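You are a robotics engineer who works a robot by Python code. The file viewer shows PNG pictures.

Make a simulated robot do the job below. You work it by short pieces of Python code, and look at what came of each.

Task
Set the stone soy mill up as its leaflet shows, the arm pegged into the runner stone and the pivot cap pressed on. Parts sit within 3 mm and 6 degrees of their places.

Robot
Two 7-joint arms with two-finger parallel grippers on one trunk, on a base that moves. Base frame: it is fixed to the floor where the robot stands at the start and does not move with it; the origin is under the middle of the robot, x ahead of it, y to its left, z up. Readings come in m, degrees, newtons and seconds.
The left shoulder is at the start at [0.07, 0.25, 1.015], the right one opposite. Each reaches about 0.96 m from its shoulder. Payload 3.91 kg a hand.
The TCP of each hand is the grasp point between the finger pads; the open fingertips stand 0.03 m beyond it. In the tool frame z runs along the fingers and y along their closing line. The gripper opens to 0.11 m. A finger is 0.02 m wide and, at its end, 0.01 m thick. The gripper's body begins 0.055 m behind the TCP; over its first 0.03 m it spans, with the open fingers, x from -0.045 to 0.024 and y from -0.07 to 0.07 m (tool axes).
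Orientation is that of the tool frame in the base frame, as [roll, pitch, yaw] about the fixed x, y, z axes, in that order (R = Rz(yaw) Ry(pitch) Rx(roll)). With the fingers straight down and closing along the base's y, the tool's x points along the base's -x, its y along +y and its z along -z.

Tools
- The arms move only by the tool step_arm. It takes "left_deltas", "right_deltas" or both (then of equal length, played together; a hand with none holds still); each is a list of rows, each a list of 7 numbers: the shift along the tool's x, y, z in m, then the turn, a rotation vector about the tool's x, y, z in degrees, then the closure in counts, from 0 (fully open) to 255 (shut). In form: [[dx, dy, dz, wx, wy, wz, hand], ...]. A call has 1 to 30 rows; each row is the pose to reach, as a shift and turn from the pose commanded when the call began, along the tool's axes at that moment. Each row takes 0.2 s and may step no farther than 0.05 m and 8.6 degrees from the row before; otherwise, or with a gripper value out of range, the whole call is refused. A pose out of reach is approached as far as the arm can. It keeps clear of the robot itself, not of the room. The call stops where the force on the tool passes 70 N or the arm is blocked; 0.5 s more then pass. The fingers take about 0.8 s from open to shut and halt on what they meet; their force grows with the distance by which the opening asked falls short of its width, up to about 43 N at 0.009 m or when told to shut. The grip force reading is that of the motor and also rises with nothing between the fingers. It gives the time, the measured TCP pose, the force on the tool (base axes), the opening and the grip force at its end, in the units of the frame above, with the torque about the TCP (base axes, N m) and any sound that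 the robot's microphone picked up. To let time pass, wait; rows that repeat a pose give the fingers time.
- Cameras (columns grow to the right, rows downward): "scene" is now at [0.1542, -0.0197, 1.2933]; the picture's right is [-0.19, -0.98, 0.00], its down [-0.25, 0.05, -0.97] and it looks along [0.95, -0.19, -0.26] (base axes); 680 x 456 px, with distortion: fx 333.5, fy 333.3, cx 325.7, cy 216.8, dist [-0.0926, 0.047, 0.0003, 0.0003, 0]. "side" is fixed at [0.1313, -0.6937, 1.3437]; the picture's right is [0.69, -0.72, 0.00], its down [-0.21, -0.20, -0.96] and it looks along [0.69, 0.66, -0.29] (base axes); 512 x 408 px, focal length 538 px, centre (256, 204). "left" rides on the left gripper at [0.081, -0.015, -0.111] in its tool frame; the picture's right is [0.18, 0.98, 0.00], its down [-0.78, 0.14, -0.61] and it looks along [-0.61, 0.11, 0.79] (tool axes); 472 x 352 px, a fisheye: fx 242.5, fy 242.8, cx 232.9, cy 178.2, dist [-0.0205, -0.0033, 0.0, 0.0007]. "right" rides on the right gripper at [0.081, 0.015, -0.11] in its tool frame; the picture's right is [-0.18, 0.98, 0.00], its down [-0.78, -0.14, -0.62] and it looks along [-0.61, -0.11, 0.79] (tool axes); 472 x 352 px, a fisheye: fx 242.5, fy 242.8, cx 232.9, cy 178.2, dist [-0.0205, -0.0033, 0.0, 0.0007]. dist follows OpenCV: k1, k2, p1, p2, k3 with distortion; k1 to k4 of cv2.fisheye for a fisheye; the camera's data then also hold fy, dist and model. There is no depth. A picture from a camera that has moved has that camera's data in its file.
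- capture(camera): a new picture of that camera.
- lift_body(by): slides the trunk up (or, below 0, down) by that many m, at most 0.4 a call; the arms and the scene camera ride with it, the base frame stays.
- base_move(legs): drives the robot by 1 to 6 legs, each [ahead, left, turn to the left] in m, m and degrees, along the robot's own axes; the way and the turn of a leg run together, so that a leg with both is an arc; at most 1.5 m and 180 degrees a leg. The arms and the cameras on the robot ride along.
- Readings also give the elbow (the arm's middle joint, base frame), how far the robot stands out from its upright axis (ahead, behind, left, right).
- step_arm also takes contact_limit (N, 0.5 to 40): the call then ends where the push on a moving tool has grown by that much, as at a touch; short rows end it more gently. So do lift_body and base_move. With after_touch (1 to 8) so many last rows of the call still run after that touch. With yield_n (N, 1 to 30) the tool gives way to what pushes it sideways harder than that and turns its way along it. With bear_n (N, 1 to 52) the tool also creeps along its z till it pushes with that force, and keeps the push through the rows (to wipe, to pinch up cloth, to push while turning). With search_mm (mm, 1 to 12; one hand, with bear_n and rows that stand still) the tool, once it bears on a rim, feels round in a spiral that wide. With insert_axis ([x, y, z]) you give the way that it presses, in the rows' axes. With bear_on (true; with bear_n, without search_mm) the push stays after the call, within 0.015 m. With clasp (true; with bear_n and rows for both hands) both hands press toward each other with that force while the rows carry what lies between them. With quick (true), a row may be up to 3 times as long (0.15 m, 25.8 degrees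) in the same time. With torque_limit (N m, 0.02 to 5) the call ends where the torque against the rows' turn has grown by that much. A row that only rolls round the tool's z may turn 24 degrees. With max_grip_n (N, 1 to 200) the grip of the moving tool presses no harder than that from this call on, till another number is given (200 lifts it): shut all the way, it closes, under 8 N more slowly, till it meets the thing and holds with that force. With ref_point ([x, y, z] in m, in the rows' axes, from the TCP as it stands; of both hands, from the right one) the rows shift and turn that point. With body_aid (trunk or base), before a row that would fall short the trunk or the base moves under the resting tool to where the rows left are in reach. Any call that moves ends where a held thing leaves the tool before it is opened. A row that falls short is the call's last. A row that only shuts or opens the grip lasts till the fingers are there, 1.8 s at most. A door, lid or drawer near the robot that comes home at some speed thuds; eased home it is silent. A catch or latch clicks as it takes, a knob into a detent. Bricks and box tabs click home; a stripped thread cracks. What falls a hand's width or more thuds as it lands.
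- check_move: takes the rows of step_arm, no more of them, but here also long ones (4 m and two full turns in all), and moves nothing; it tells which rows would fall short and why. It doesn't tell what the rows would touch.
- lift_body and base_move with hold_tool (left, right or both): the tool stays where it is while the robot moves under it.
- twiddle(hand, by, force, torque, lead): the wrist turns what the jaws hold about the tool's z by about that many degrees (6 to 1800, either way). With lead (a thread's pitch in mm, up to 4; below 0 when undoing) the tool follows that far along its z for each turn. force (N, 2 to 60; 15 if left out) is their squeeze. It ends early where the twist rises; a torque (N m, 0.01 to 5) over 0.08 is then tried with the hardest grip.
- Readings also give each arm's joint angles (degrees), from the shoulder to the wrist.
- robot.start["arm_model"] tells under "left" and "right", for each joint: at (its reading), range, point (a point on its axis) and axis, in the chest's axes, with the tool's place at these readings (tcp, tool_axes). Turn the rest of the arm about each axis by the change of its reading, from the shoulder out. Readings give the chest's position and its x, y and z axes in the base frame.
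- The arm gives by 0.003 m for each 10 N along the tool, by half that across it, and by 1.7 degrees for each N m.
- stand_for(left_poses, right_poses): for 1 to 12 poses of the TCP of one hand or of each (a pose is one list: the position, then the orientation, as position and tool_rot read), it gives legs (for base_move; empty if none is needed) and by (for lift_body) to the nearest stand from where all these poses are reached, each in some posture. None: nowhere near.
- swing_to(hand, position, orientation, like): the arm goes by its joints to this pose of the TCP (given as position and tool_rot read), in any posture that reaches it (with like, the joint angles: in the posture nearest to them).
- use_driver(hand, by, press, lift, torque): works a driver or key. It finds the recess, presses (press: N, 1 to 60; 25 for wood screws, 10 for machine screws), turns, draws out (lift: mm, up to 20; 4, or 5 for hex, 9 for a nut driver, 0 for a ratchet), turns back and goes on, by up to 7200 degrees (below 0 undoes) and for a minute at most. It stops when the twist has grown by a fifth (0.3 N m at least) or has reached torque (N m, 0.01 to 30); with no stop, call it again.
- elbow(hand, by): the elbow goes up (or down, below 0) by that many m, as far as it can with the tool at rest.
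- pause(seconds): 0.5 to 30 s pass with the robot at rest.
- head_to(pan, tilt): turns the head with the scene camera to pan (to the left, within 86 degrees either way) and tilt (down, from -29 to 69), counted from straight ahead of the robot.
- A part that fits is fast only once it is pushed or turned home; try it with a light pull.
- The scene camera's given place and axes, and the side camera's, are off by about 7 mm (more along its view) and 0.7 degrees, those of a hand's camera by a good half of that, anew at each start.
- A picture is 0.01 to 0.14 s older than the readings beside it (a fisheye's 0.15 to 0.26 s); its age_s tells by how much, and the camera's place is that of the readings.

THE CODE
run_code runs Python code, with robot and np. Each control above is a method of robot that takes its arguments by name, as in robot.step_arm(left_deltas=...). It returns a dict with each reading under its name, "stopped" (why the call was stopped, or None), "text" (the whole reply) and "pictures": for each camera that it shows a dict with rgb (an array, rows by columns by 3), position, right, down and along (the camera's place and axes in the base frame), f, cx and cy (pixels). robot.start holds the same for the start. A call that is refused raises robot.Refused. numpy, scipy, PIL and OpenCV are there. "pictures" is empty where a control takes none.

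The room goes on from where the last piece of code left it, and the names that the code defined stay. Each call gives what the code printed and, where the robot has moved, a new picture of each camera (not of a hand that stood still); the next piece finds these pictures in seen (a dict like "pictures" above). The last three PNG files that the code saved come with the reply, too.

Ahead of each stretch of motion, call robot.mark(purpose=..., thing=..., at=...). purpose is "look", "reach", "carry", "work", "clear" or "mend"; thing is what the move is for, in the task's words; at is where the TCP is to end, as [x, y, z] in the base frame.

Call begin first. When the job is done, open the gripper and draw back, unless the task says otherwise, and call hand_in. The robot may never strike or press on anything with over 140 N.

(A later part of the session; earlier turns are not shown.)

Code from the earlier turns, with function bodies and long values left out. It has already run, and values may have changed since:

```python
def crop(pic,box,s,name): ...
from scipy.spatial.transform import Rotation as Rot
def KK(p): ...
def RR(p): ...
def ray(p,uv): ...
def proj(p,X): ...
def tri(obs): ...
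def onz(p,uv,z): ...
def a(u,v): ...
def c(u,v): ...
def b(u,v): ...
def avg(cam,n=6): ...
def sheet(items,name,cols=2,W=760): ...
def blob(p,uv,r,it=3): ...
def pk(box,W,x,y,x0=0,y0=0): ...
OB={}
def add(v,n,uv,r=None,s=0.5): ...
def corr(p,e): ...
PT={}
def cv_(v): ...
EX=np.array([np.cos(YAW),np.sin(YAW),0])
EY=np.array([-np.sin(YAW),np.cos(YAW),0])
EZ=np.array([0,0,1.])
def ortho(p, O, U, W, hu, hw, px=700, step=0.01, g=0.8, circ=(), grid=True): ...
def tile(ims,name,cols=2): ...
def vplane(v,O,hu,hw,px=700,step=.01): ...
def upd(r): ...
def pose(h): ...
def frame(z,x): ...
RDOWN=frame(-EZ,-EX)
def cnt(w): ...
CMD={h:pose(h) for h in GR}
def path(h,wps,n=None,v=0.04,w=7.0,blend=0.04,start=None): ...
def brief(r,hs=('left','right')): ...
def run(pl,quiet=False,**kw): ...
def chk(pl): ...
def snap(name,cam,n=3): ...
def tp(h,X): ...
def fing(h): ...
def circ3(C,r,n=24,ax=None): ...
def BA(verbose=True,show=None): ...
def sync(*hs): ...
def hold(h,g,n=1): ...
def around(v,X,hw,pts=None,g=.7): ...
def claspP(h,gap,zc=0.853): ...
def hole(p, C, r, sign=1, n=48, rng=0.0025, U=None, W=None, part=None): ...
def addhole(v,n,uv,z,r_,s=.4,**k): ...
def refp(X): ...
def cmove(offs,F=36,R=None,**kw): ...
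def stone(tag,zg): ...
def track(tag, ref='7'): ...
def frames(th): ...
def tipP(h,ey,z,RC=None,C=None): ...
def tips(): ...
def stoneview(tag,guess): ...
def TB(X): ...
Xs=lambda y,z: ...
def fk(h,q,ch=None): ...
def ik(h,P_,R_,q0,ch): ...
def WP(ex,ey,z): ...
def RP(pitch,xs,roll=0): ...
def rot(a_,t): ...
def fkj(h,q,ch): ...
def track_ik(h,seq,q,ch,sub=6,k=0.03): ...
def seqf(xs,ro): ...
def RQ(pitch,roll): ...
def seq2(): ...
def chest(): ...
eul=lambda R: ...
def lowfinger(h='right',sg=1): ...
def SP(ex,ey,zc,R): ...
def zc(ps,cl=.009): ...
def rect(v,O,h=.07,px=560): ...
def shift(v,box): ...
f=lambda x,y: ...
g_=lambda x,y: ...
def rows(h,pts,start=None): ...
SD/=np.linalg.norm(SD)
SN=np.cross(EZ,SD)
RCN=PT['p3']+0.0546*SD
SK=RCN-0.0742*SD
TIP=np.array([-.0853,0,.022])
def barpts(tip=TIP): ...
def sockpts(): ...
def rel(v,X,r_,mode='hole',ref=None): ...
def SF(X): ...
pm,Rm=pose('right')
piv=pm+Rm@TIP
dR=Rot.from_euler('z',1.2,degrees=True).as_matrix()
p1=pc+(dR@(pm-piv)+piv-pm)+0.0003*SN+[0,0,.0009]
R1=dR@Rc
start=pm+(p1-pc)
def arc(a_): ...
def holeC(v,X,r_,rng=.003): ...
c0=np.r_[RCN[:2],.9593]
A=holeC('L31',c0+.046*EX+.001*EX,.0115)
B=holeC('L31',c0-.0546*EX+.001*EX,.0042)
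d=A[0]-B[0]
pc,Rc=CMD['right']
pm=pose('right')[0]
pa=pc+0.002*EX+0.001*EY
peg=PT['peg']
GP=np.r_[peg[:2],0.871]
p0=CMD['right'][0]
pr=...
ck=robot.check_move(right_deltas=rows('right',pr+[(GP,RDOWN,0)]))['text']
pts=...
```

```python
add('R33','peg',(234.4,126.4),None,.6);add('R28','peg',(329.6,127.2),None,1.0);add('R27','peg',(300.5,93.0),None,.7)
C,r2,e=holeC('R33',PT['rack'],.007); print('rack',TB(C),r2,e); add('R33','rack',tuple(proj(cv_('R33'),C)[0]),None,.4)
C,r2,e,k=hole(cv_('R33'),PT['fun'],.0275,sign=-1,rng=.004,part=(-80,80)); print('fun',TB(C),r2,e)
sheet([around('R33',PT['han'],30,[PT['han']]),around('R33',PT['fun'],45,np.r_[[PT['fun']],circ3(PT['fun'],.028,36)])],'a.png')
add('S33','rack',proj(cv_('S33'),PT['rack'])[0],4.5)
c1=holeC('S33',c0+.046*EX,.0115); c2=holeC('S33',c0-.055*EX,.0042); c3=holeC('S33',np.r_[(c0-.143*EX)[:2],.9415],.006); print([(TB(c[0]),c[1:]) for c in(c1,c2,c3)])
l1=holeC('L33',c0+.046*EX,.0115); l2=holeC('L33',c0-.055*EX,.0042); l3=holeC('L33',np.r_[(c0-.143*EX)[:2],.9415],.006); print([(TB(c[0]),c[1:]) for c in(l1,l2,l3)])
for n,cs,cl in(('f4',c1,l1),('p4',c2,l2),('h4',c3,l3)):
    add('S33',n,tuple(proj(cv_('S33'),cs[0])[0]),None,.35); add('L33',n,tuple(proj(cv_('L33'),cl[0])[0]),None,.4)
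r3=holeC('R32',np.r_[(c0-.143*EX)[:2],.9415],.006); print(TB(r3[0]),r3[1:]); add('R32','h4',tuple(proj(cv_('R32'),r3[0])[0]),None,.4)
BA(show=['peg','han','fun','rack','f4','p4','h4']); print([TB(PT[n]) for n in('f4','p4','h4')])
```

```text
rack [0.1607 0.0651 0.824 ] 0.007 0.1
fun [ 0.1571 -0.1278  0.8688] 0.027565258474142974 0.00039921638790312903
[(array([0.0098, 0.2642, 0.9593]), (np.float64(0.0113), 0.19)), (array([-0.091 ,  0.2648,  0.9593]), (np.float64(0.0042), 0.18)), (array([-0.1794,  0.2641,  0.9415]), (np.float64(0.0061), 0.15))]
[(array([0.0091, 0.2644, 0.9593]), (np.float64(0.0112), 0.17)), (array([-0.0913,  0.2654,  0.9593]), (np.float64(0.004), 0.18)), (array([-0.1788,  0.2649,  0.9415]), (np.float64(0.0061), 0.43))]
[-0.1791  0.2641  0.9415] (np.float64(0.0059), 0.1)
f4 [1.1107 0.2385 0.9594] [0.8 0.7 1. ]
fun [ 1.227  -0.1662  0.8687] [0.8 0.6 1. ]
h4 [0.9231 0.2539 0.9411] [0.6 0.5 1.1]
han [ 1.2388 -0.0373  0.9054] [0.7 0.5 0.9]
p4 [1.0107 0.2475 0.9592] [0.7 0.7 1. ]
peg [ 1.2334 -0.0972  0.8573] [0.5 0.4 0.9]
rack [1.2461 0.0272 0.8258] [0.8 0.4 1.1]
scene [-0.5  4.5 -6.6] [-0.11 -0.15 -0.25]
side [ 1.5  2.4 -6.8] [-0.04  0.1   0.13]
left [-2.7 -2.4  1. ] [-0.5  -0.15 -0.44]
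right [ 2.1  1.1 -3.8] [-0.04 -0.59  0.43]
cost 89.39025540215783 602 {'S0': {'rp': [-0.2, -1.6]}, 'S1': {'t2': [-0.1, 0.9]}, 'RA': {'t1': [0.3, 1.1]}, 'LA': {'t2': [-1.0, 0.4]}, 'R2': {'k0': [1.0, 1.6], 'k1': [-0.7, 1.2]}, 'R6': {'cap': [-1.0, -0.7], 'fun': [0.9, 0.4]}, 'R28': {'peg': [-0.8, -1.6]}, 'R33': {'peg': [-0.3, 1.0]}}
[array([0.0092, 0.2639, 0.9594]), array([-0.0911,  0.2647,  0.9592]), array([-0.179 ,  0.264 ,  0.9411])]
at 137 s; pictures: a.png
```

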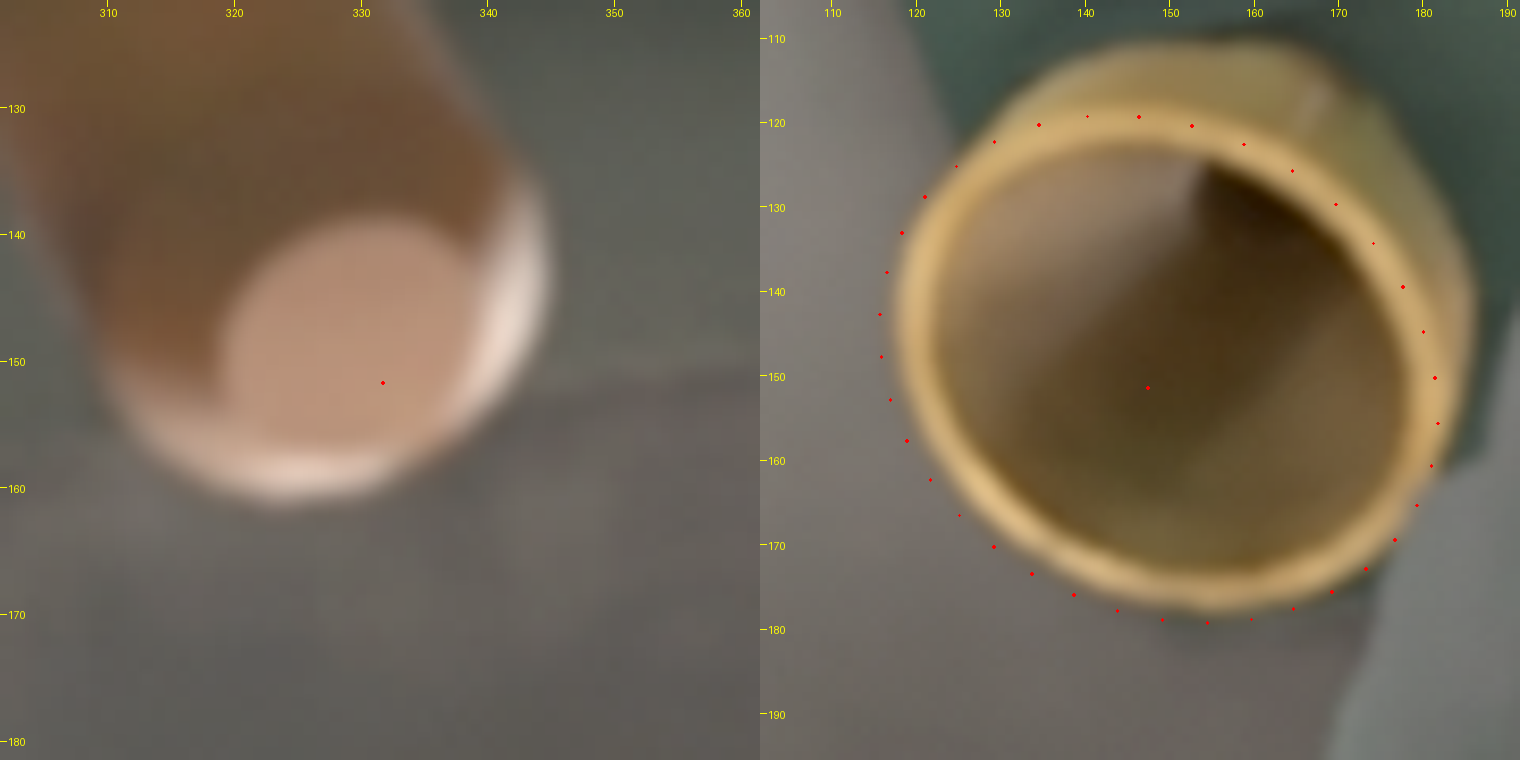

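```python
add('R33','han',(329.3,147.9),None,.6); add('R33','fun',(148.8,149.8),None,.7)
sync('right'); GP=np.array([1.2327,-0.0972,0.8712])
res=run({'right':path('right',[(GP+[0,0,.02],RDOWN,cnt(.029)),(GP,None,None)],n=4,blend=.004)})
err=pose('right')[0]-GP; print(err)
if abs(err[2])<.002 and np.abs(err[:2]).max()<.003:
    res=run({'right':hold('right',255)}); pegG=pose('right')
    snap('R34','right')
    if 0.011<res['right_finger_gap']<0.019:
        p4=PT['p4']; H=np.r_[p4[:2],0.9592+0.065+0.008]
        robot.mark(purpose="carry",thing="peg",at=[float(p4[0]),float(p4[1]),0.992])
        p0=CMD['right'][0]
        up=[(p0+[0,0,z],RDOWN,255) for z in (0.005,0.015,0.03,0.05)]
        pr=up+path('right',[(p0+[-.01,0,0.11],RDOWN,255),(np.r_[(p0[:2]*.6+H[:2]*.4)-[.03,0],1.05],None,None),(H+[-.005,-.04,.02],None,None),(H,None,None)],start=(up[-1][0],RDOWN),blend=.025)
        res=run({'right':pr}); print(H)
        snap('R35','right');snap('S35','scene');snap('L35','left');snap('D35','side')
        pts=np.r_[[p4],circ3(p4,.0042,12),tp('right',[[0,0,z] for z in (.014,.032,.05,.06,.065)])]
        sheet([around('R35',p4,40,pts),around('S35',p4+[0,0,.015],25,pts),around('L35',p4+[0,0,.015],30,pts),around('D35',p4+[0,0,.015],20,pts)],'a.png')
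```

```text
t 138.5 stopped: None
  right [1.2339, -0.0964, 0.8719] [180.0, -0.2, 175.5] F [-0.9, -0.5, -0.5] T [0.02, 0.01, 0.01] gap 0.0294 0.1 
    q [75.6, 21.3, -82.4, 55.4, 77.7, -84.2, 34.2]
  > right joints allow a turn about the tool's z of: [140.0, -200.0]
[0.0012 0.0008 0.0007]
t 139.1 stopped: None
  right [1.2335, -0.0969, 0.872] [180.0, -0.2, 175.5] F [0.7, -0.1, -0.5] T [0.0, -0.03, 0.05] gap 0.0142 43.0 
    q [75.6, 21.3, -82.4, 55.5, 77.7, -84.2, 34.2]
  > right joints allow a turn about the tool's z of: [140.0, -200.0]
t 143.5 stopped: None
  right [1.0115, 0.2491, 1.0354] [179.5, -0.5, 175.3] F [-0.5, -0.2, 0.2] T [0.03, 0.02, -0.01] gap 0.0142 42.4 
    q [84.4, -0.7, -79.6, 87.1, 84.1, -99.6, 87.2]
  > right joints allow a turn about the tool's z of: [90.0, -250.0]
[1.0107 0.2475 1.0322]
at 144 s; pictures: scene, right, side, a.png
```

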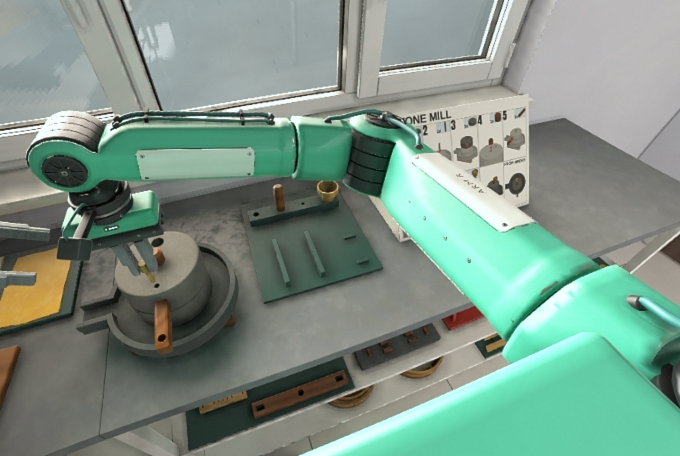

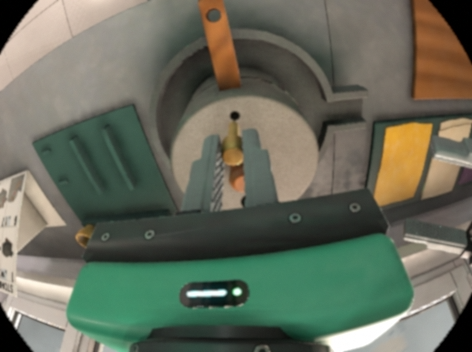

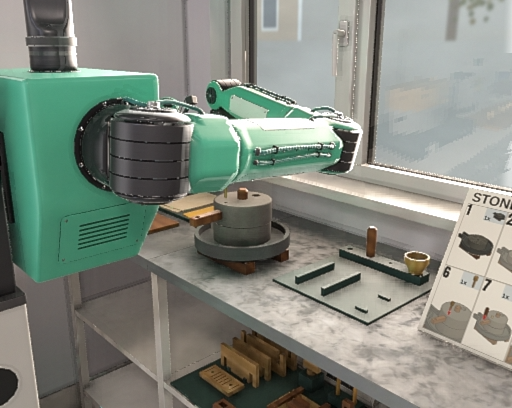

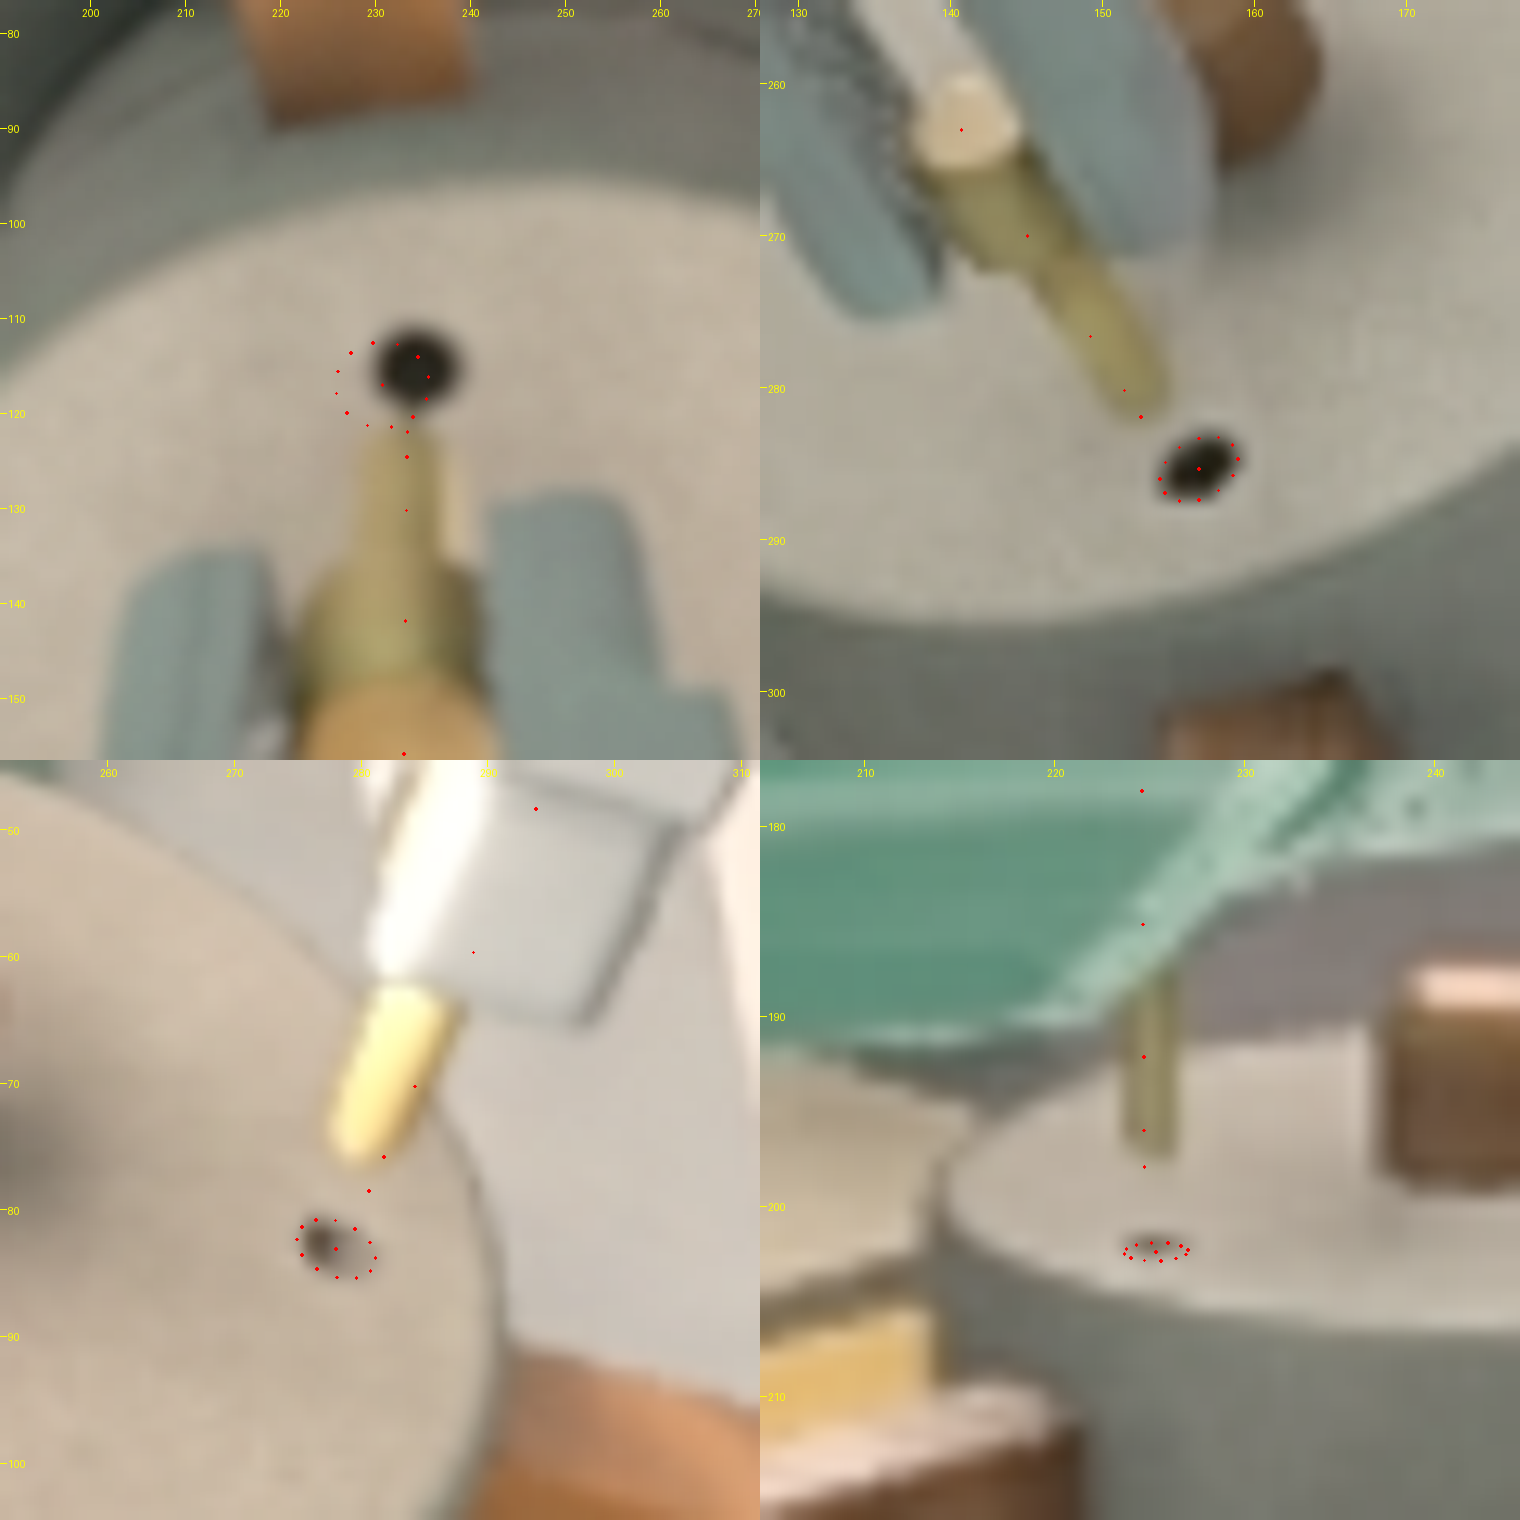

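```python
def reltri(ref,items):
    ob=[(cv_(v),np.array(t)-(np.array(h)-proj(cv_(v),ref)[0])) for v,h,t in items]
    X,e=tri(ob); return X-ref,e
items=[('R35',(234.3,115.2),(232.7,123.0)),('S35',(156.3,285.2),(152.5,281.0)),('L35',(278.2,82.9),(280.0,74.8)),('D35',(225.3,202.1),(225.0,197.3))]
d,e=reltri(p4,items); print(d,e)
for i in range(4): print(reltri(p4,items[:i]+items[i+1:]))
def vp(v,O,hu=.015,hw=.03,px=380):
    p=cv_(v); n=O-p['position']; n[2]=0; n/=np.linalg.norm(n); U=np.cross(n,EZ); print(v,'right =',U.round(2)); return ortho(p,O,U,EZ,hu,hw,px,.005)
tile([vp(v,p4+[0,0,.022]) for v in('R35','S35','L35','D35')],'a.png',4)
```

```text
[ 0.0005 -0.0002  0.0133] [0.0013, 0.0017, 0.0017, 0.0014]
(array([0.0007, 0.0005, 0.0132]), [0.0012, 0.0021, 0.0011])
(array([ 0.0006, -0.0011,  0.0131]), [0.0005, 0.0012, 0.0017])
(array([-0.    ,  0.0001,  0.0133]), [0.0017, 0.0013, 0.0009])
(array([ 0.0008, -0.0003,  0.0138]), [0.0011, 0.002, 0.0013])
R35 right = [-0.29 -0.96  0.  ]
S35 right = [ 0.32 -0.95  0.  ]
L35 right = [-0.93  0.37  0.  ]
D35 right = [ 0.73 -0.68  0.  ]
at 144 s; pictures: a.png
```

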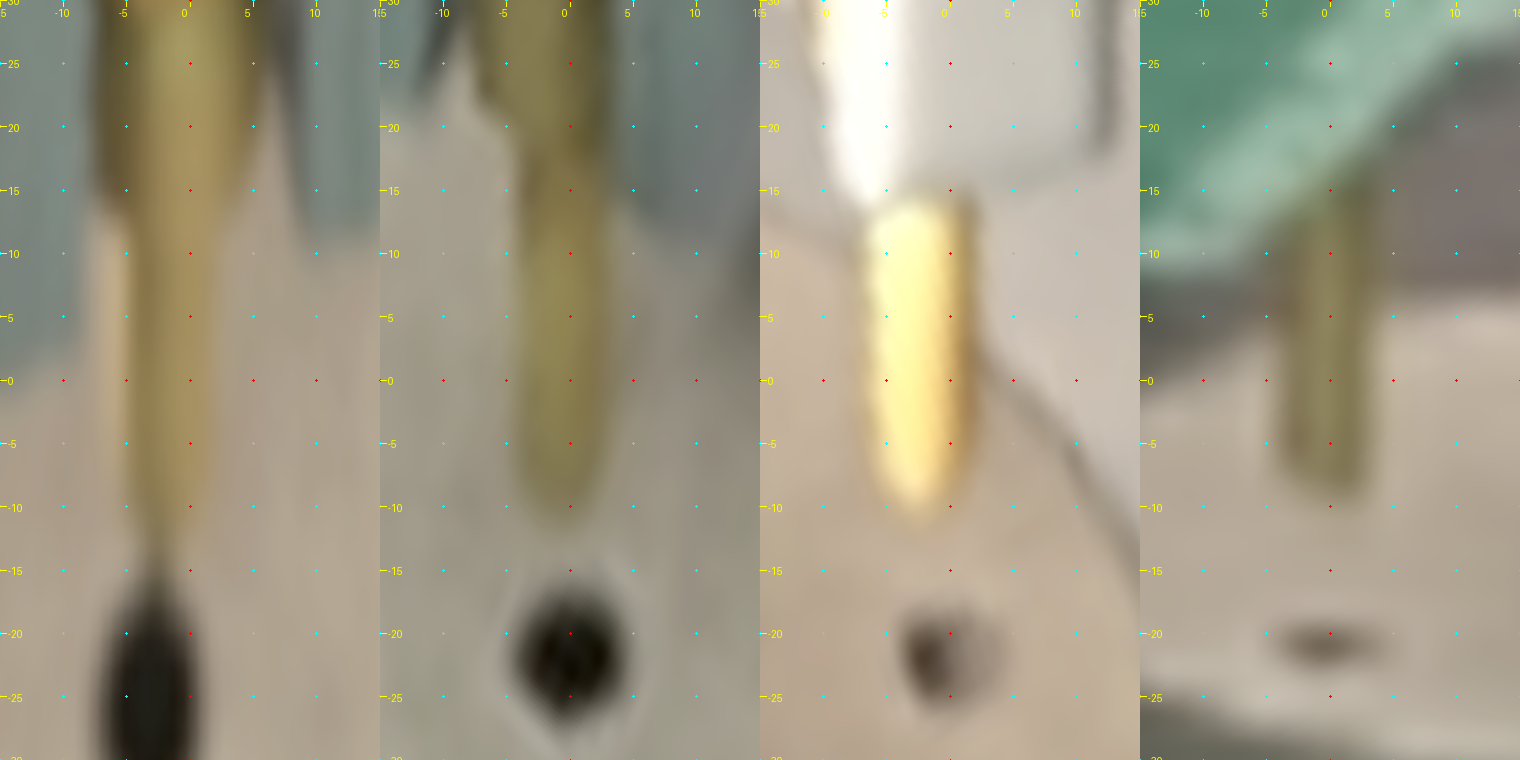

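```python
p0=CMD['right'][0]+[-.0011,.0001,0]; z0=pose('right')[0][2]
res=run({'right':[(p0-[0,0,z],RDOWN,255) for z in np.r_[.004,np.arange(.008,.0481,.004)]]},contact_limit=7)
print('depth',z0-pose('right')[0][2]-.0133,'fingertips above stone',pose('right')[0][2]-.03-.9592)
snap('R36','right');snap('S36','scene');snap('L36','left');snap('D36','side')
pts=circ3(p4,.0075,16)
sheet([around('R36',p4,40,pts),around('S36',p4+[0,0,.005],25,pts),around('L36',p4+[0,0,.005],30,pts),around('D36',p4+[0,0,.005],20,pts)],'a.png',W=600)
```

```text
t 146.7 stopped: stopped in row 12 (right hand): the force on the tool changed by as much as was asked; the commanded pose now lies on the row's line, as far along as the tool got
  right [1.0109, 0.2501, 0.9893] [179.9, -0.3, 175.3] F [-2.4, -0.4, 0.4] T [-0.02, 0.09, 0.0] gap 0.0142 43.2 
    q [81.4, -0.3, -83.1, 87.3, 81.2, -96.3, 86.9]
  > right joints allow a turn about the tool's z of: [90.0, -250.0]
  > stopped in row 12 (right hand): the force on the tool changed by as much as was asked; the commanded pose now lies on the row's line, as far along as the tool got
depth 0.03280000000000014 fingertips above stone 9.999999999987796e-05
at 147 s; pictures: scene, right, side, a.png
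```

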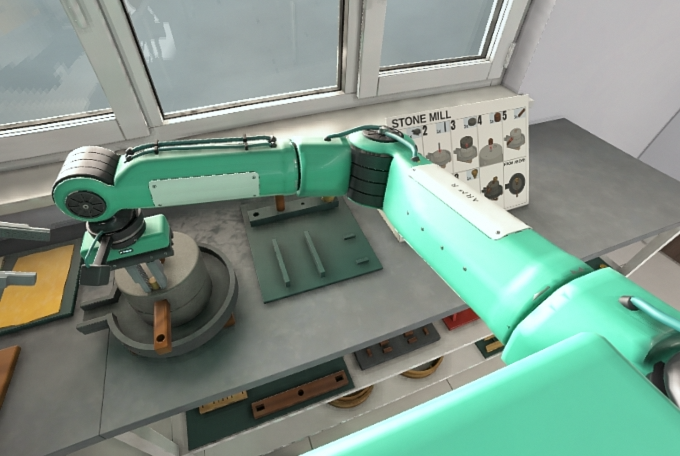

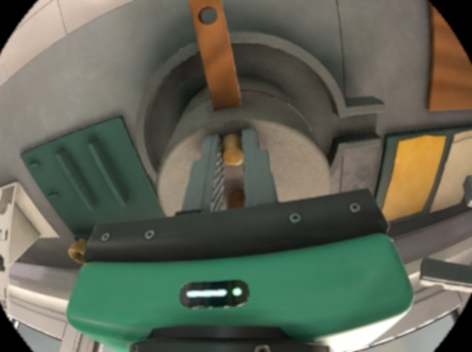

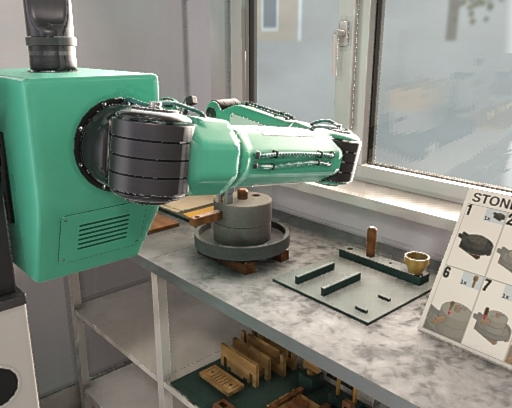

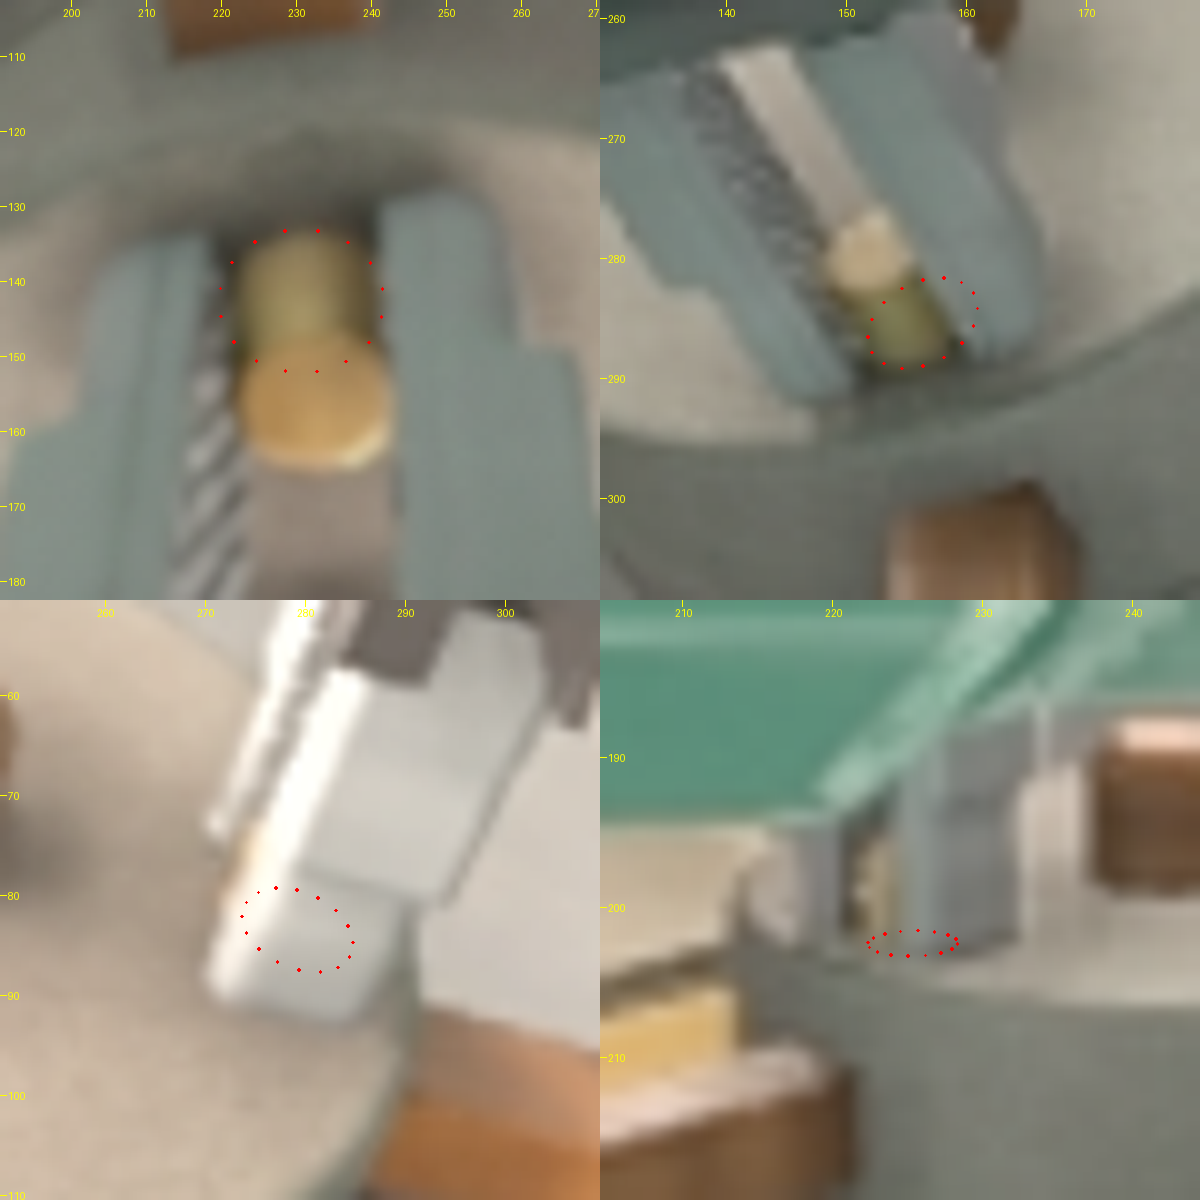

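```python
robot.mark(purpose="work",thing="peg",at=pose('right')[0].tolist())
res=run({'right':hold('right',255,4)},bear_n=20)
p0=pose('right')[0]; CMD['right']=(p0-[0,0,.009],RDOWN)
robot.mark(purpose="clear",thing="peg",at=(p0+[0,0,.05]).tolist())
res=run({'right':[(p0-[0,0,.002],RDOWN,255),(p0,RDOWN,cnt(.027)),(p0+[0,0,.002],RDOWN,cnt(.034)),(p0+[0,0,.01],RDOWN,cnt(.036)),(p0+[0,0,.035],RDOWN,cnt(.038)),(p0+[0,0,.055],RDOWN,cnt(.04))]})
sync('right')
snap('R37','right');snap('S37','scene');snap('L37','left');snap('D37','side')
pts=np.r_[circ3(p4,.0075,16),circ3(p4+[0,0,.017],.0075,16)]
sheet([around('R37',p4,30,pts),around('S37',p4+[0,0,.005],20,pts),around('L37',p4+[0,0,.005],25,pts),around('D37',p4+[0,0,.005],15,pts)],'a.png',W=600)
han=PT['han']; GH=np.r_[han[:2]-.0005,0.888]
robot.mark(purpose="reach",thing="handle",at=GH.tolist())
p0=CMD['right'][0]
pr=path('right',[(p0+[.04,-.09,.005],RDOWN,cnt(.042)),(GH+[-.025,.025,.14],None,None),(GH+[0,0,.1],None,None),(GH+[0,0,.06],None,None)],blend=.025)
res=run({'right':pr}); print(GH)
snap('R38','right');snap('S38','scene');snap('L38','left');snap('D38','side')
pts=np.r_[[han],circ3(han-[0,0,.003],.011,16),circ3(np.r_[han[:2],.826],.011,16)]
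sheet([around('R38',han-[0,0,.03],45,pts),around('S38',han-[0,0,.02],30,pts)],'b.png',W=700)
```

```text
t 147.7 stopped: None
  right [1.0108, 0.2501, 0.9892] [180.0, -0.2, 175.3] F [-3.4, -1.7, 20.4] T [-0.16, 0.11, 0.04] gap 0.0142 43.8 
    q [81.3, -0.5, -83.1, 87.0, 80.9, -96.3, 86.7]
  > right joints allow a turn about the tool's z of: [90.0, -250.0]
t 149.5 stopped: None
  right [1.0139, 0.2477, 1.0464] [179.9, -0.2, 175.3] F [0.0, 0.0, 0.5] T [0.01, 0.02, 0.01] gap 0.0401 0.0 
    q [85.2, -0.8, -78.9, 87.0, 84.6, -100.7, 87.2]
  > right joints allow a turn about the tool's z of: [90.0, -250.0]
t 152.7 stopped: None
  right [1.2366, -0.0363, 0.9455] [179.9, -0.1, 175.3] F [-0.7, 0.9, 0.2] T [-0.03, 0.0, -0.01] gap 0.0418 0.1 
    q [79.8, 17.0, -79.7, 57.3, 77.8, -90.5, 39.7]
  > right joints allow a turn about the tool's z of: [130.0, -210.0]
[ 1.2383 -0.0378  0.888 ]
at 153 s; pictures: scene, right, side, a.png, b.png
```

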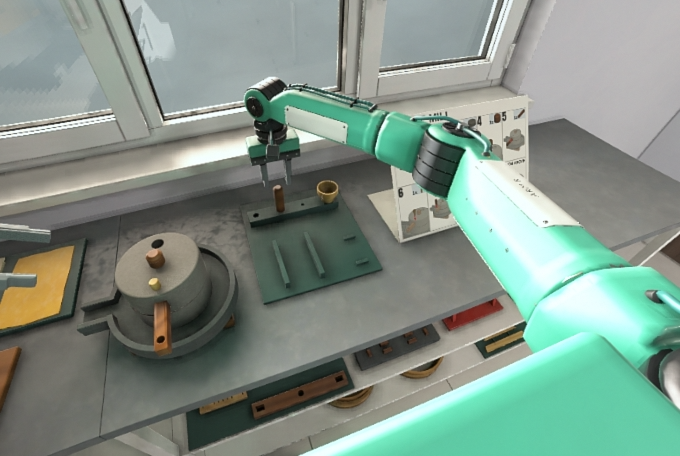

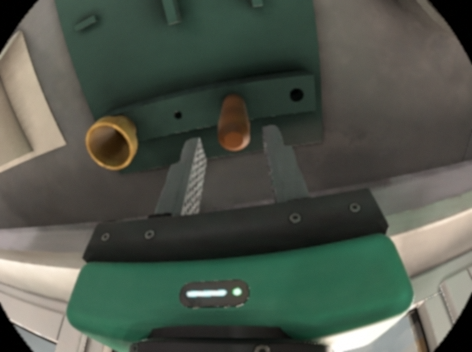

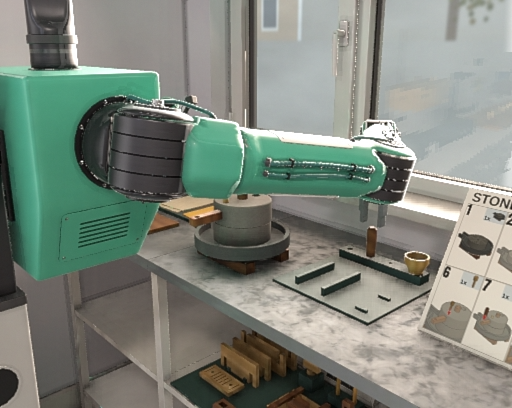

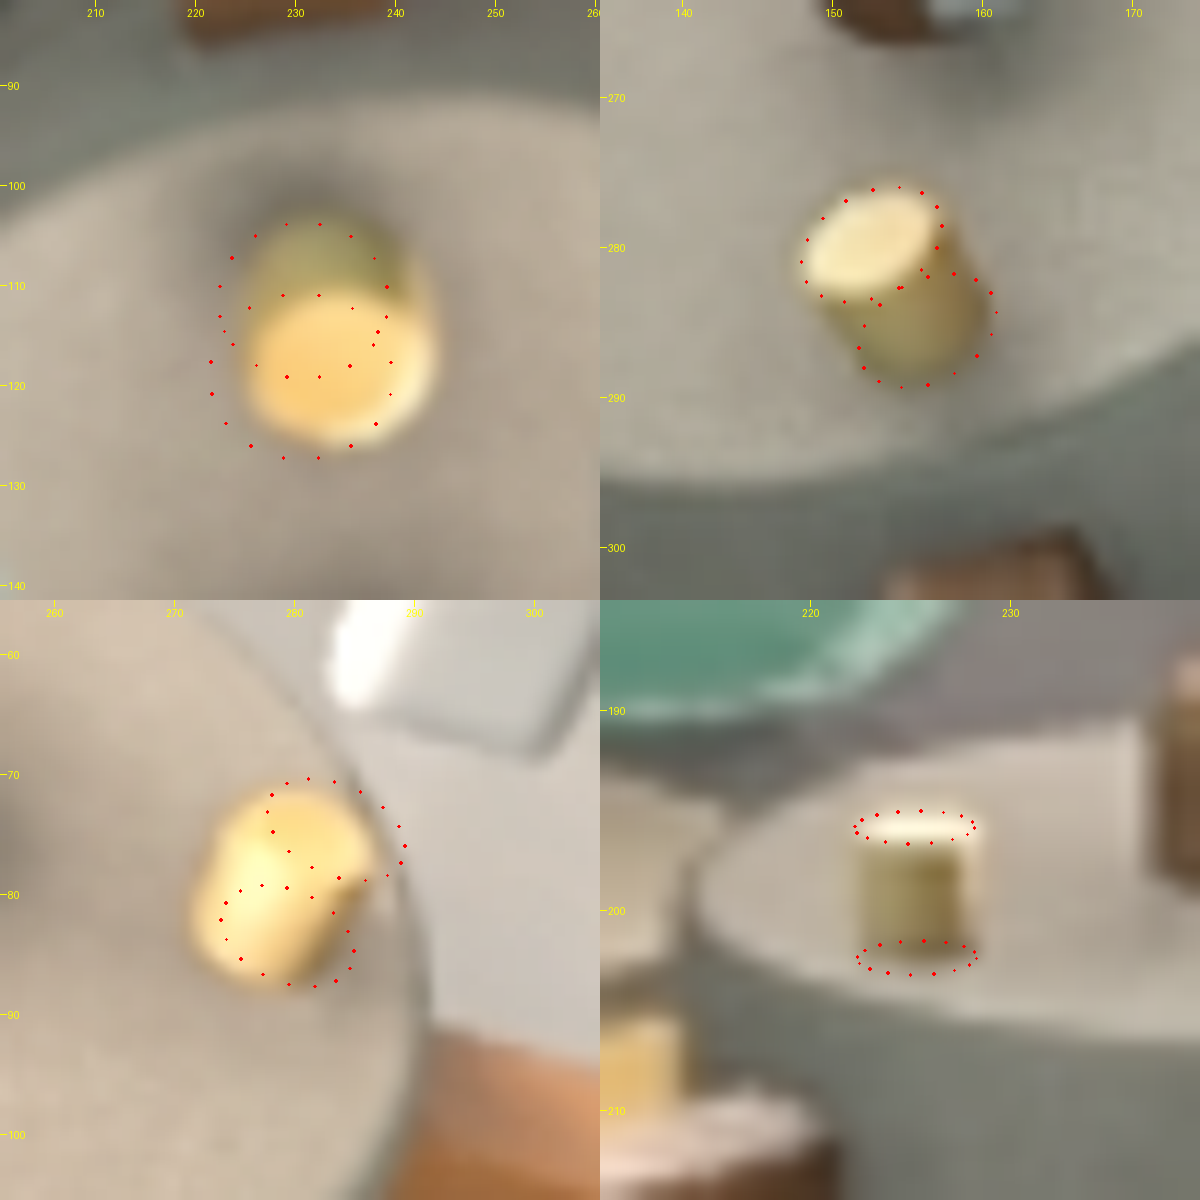

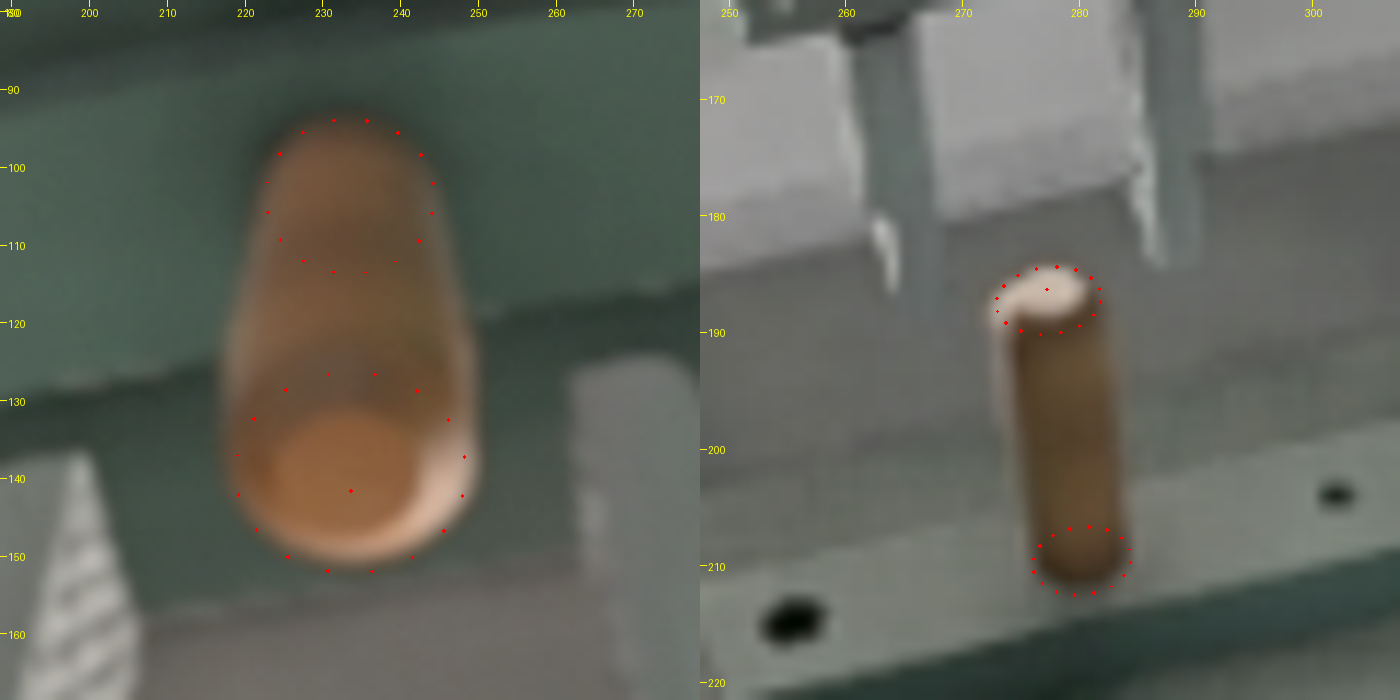

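```python
sync('right'); GH=np.array([1.2378,-0.0373,0.888])
res=run({'right':path('right',[(GH+[0,0,.035],RDOWN,cnt(.04)),(GH,None,cnt(.036))],n=5,blend=.004)})
err=pose('right')[0]-GH; print(err)
h4=PT['h4']
for v in('S38','R37'):
    c_=holeC(v,h4,.006); print(v,TB(c_[0]),c_[1:])
if abs(err[2])<.003 and np.abs(err[:2]).max()<.003:
    res=run({'right':hold('right',255)}); hanG=pose('right')
    if 0.018<res['right_finger_gap']<0.026:
        H=np.r_[h4[:2],0.9411+0.081+0.008]
        robot.mark(purpose="carry",thing="handle",at=[float(h4[0]),float(h4[1]),1.003])
        p0=CMD['right'][0]+(CMD['right'][0]-hanG[0])*0
        up=[(p0+[0,0,z],RDOWN,255) for z in (0.005,0.015,0.03,0.05)]
        pr=up+path('right',[(p0+[-.02,0,0.1],RDOWN,255),(np.r_[0.98,0.10,1.045],None,None),(H+[0,-.04,.02],None,None),(H,None,None)],start=(up[-1][0],RDOWN),blend=.025)
        res=run({'right':pr}); print(H)
        snap('R39','right');snap('S39','scene');snap('L39','left');snap('D39','side')
        pts=np.r_[[h4],circ3(h4,.006,12),tp('right',[[0,0,z] for z in (.03,.05,.062,.07,.08)])]
        sheet([around('R39',h4,40,pts),around('S39',h4+[0,0,.015],30,pts),around('L39',h4+[0,0,.015],30,pts),around('D39',h4+[0,0,.015],20,pts)],'a.png',W=700)
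        tile([vp(v,h4+[0,0,.022],.018,.03) for v in('R39','S39','L39','D39')],'b.png',4)
```

```text
t 154.3 stopped: None
  right [1.2356, -0.0385, 0.8871] [-180.0, -0.2, 175.2] F [-0.6, 0.1, 0.4] T [0.01, 0.0, -0.02] gap 0.0356 0.1 
    q [76.7, 16.0, -82.3, 54.4, 77.3, -85.7, 38.5]
  > right joints allow a turn about the tool's z of: [130.0, -210.0]
[-0.0022 -0.0012 -0.0009]
S38 [-0.1787  0.2658  0.9411] (np.float64(0.006), 0.15)
R37 [-0.1787  0.268   0.9411] (np.float64(0.0062), 0.13)
t 155.0 stopped: None
  right [1.236, -0.0383, 0.8872] [-179.9, 0.1, 175.2] F [0.8, -0.4, 0.6] T [-0.03, -0.03, 0.01] gap 0.0244 43.2 
    q [76.6, 16.0, -82.3, 54.6, 77.1, -85.5, 38.6]
  > right joints allow a turn about the tool's z of: [130.0, -210.0]
t 159.4 stopped: None
  right [0.9224, 0.2554, 1.0301] [-179.9, 0.1, 175.2] F [-1.0, -0.2, -0.7] T [0.02, 0.0, 0.01] gap 0.0244 42.3 
    q [85.9, -0.5, -83.6, 101.1, 87.0, -97.1, 101.6]
  > right joints allow a turn about the tool's z of: [70.0, -270.0]
[0.9231 0.2539 1.0301]
R39 right = [-0.29 -0.96  0.  ]
S39 right = [ 0.42 -0.91  0.  ]
L39 right = [-0.77  0.64  0.  ]
D39 right = [ 0.77 -0.64  0.  ]
at 159 s; pictures: scene, right, side, a.png, b.png
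```

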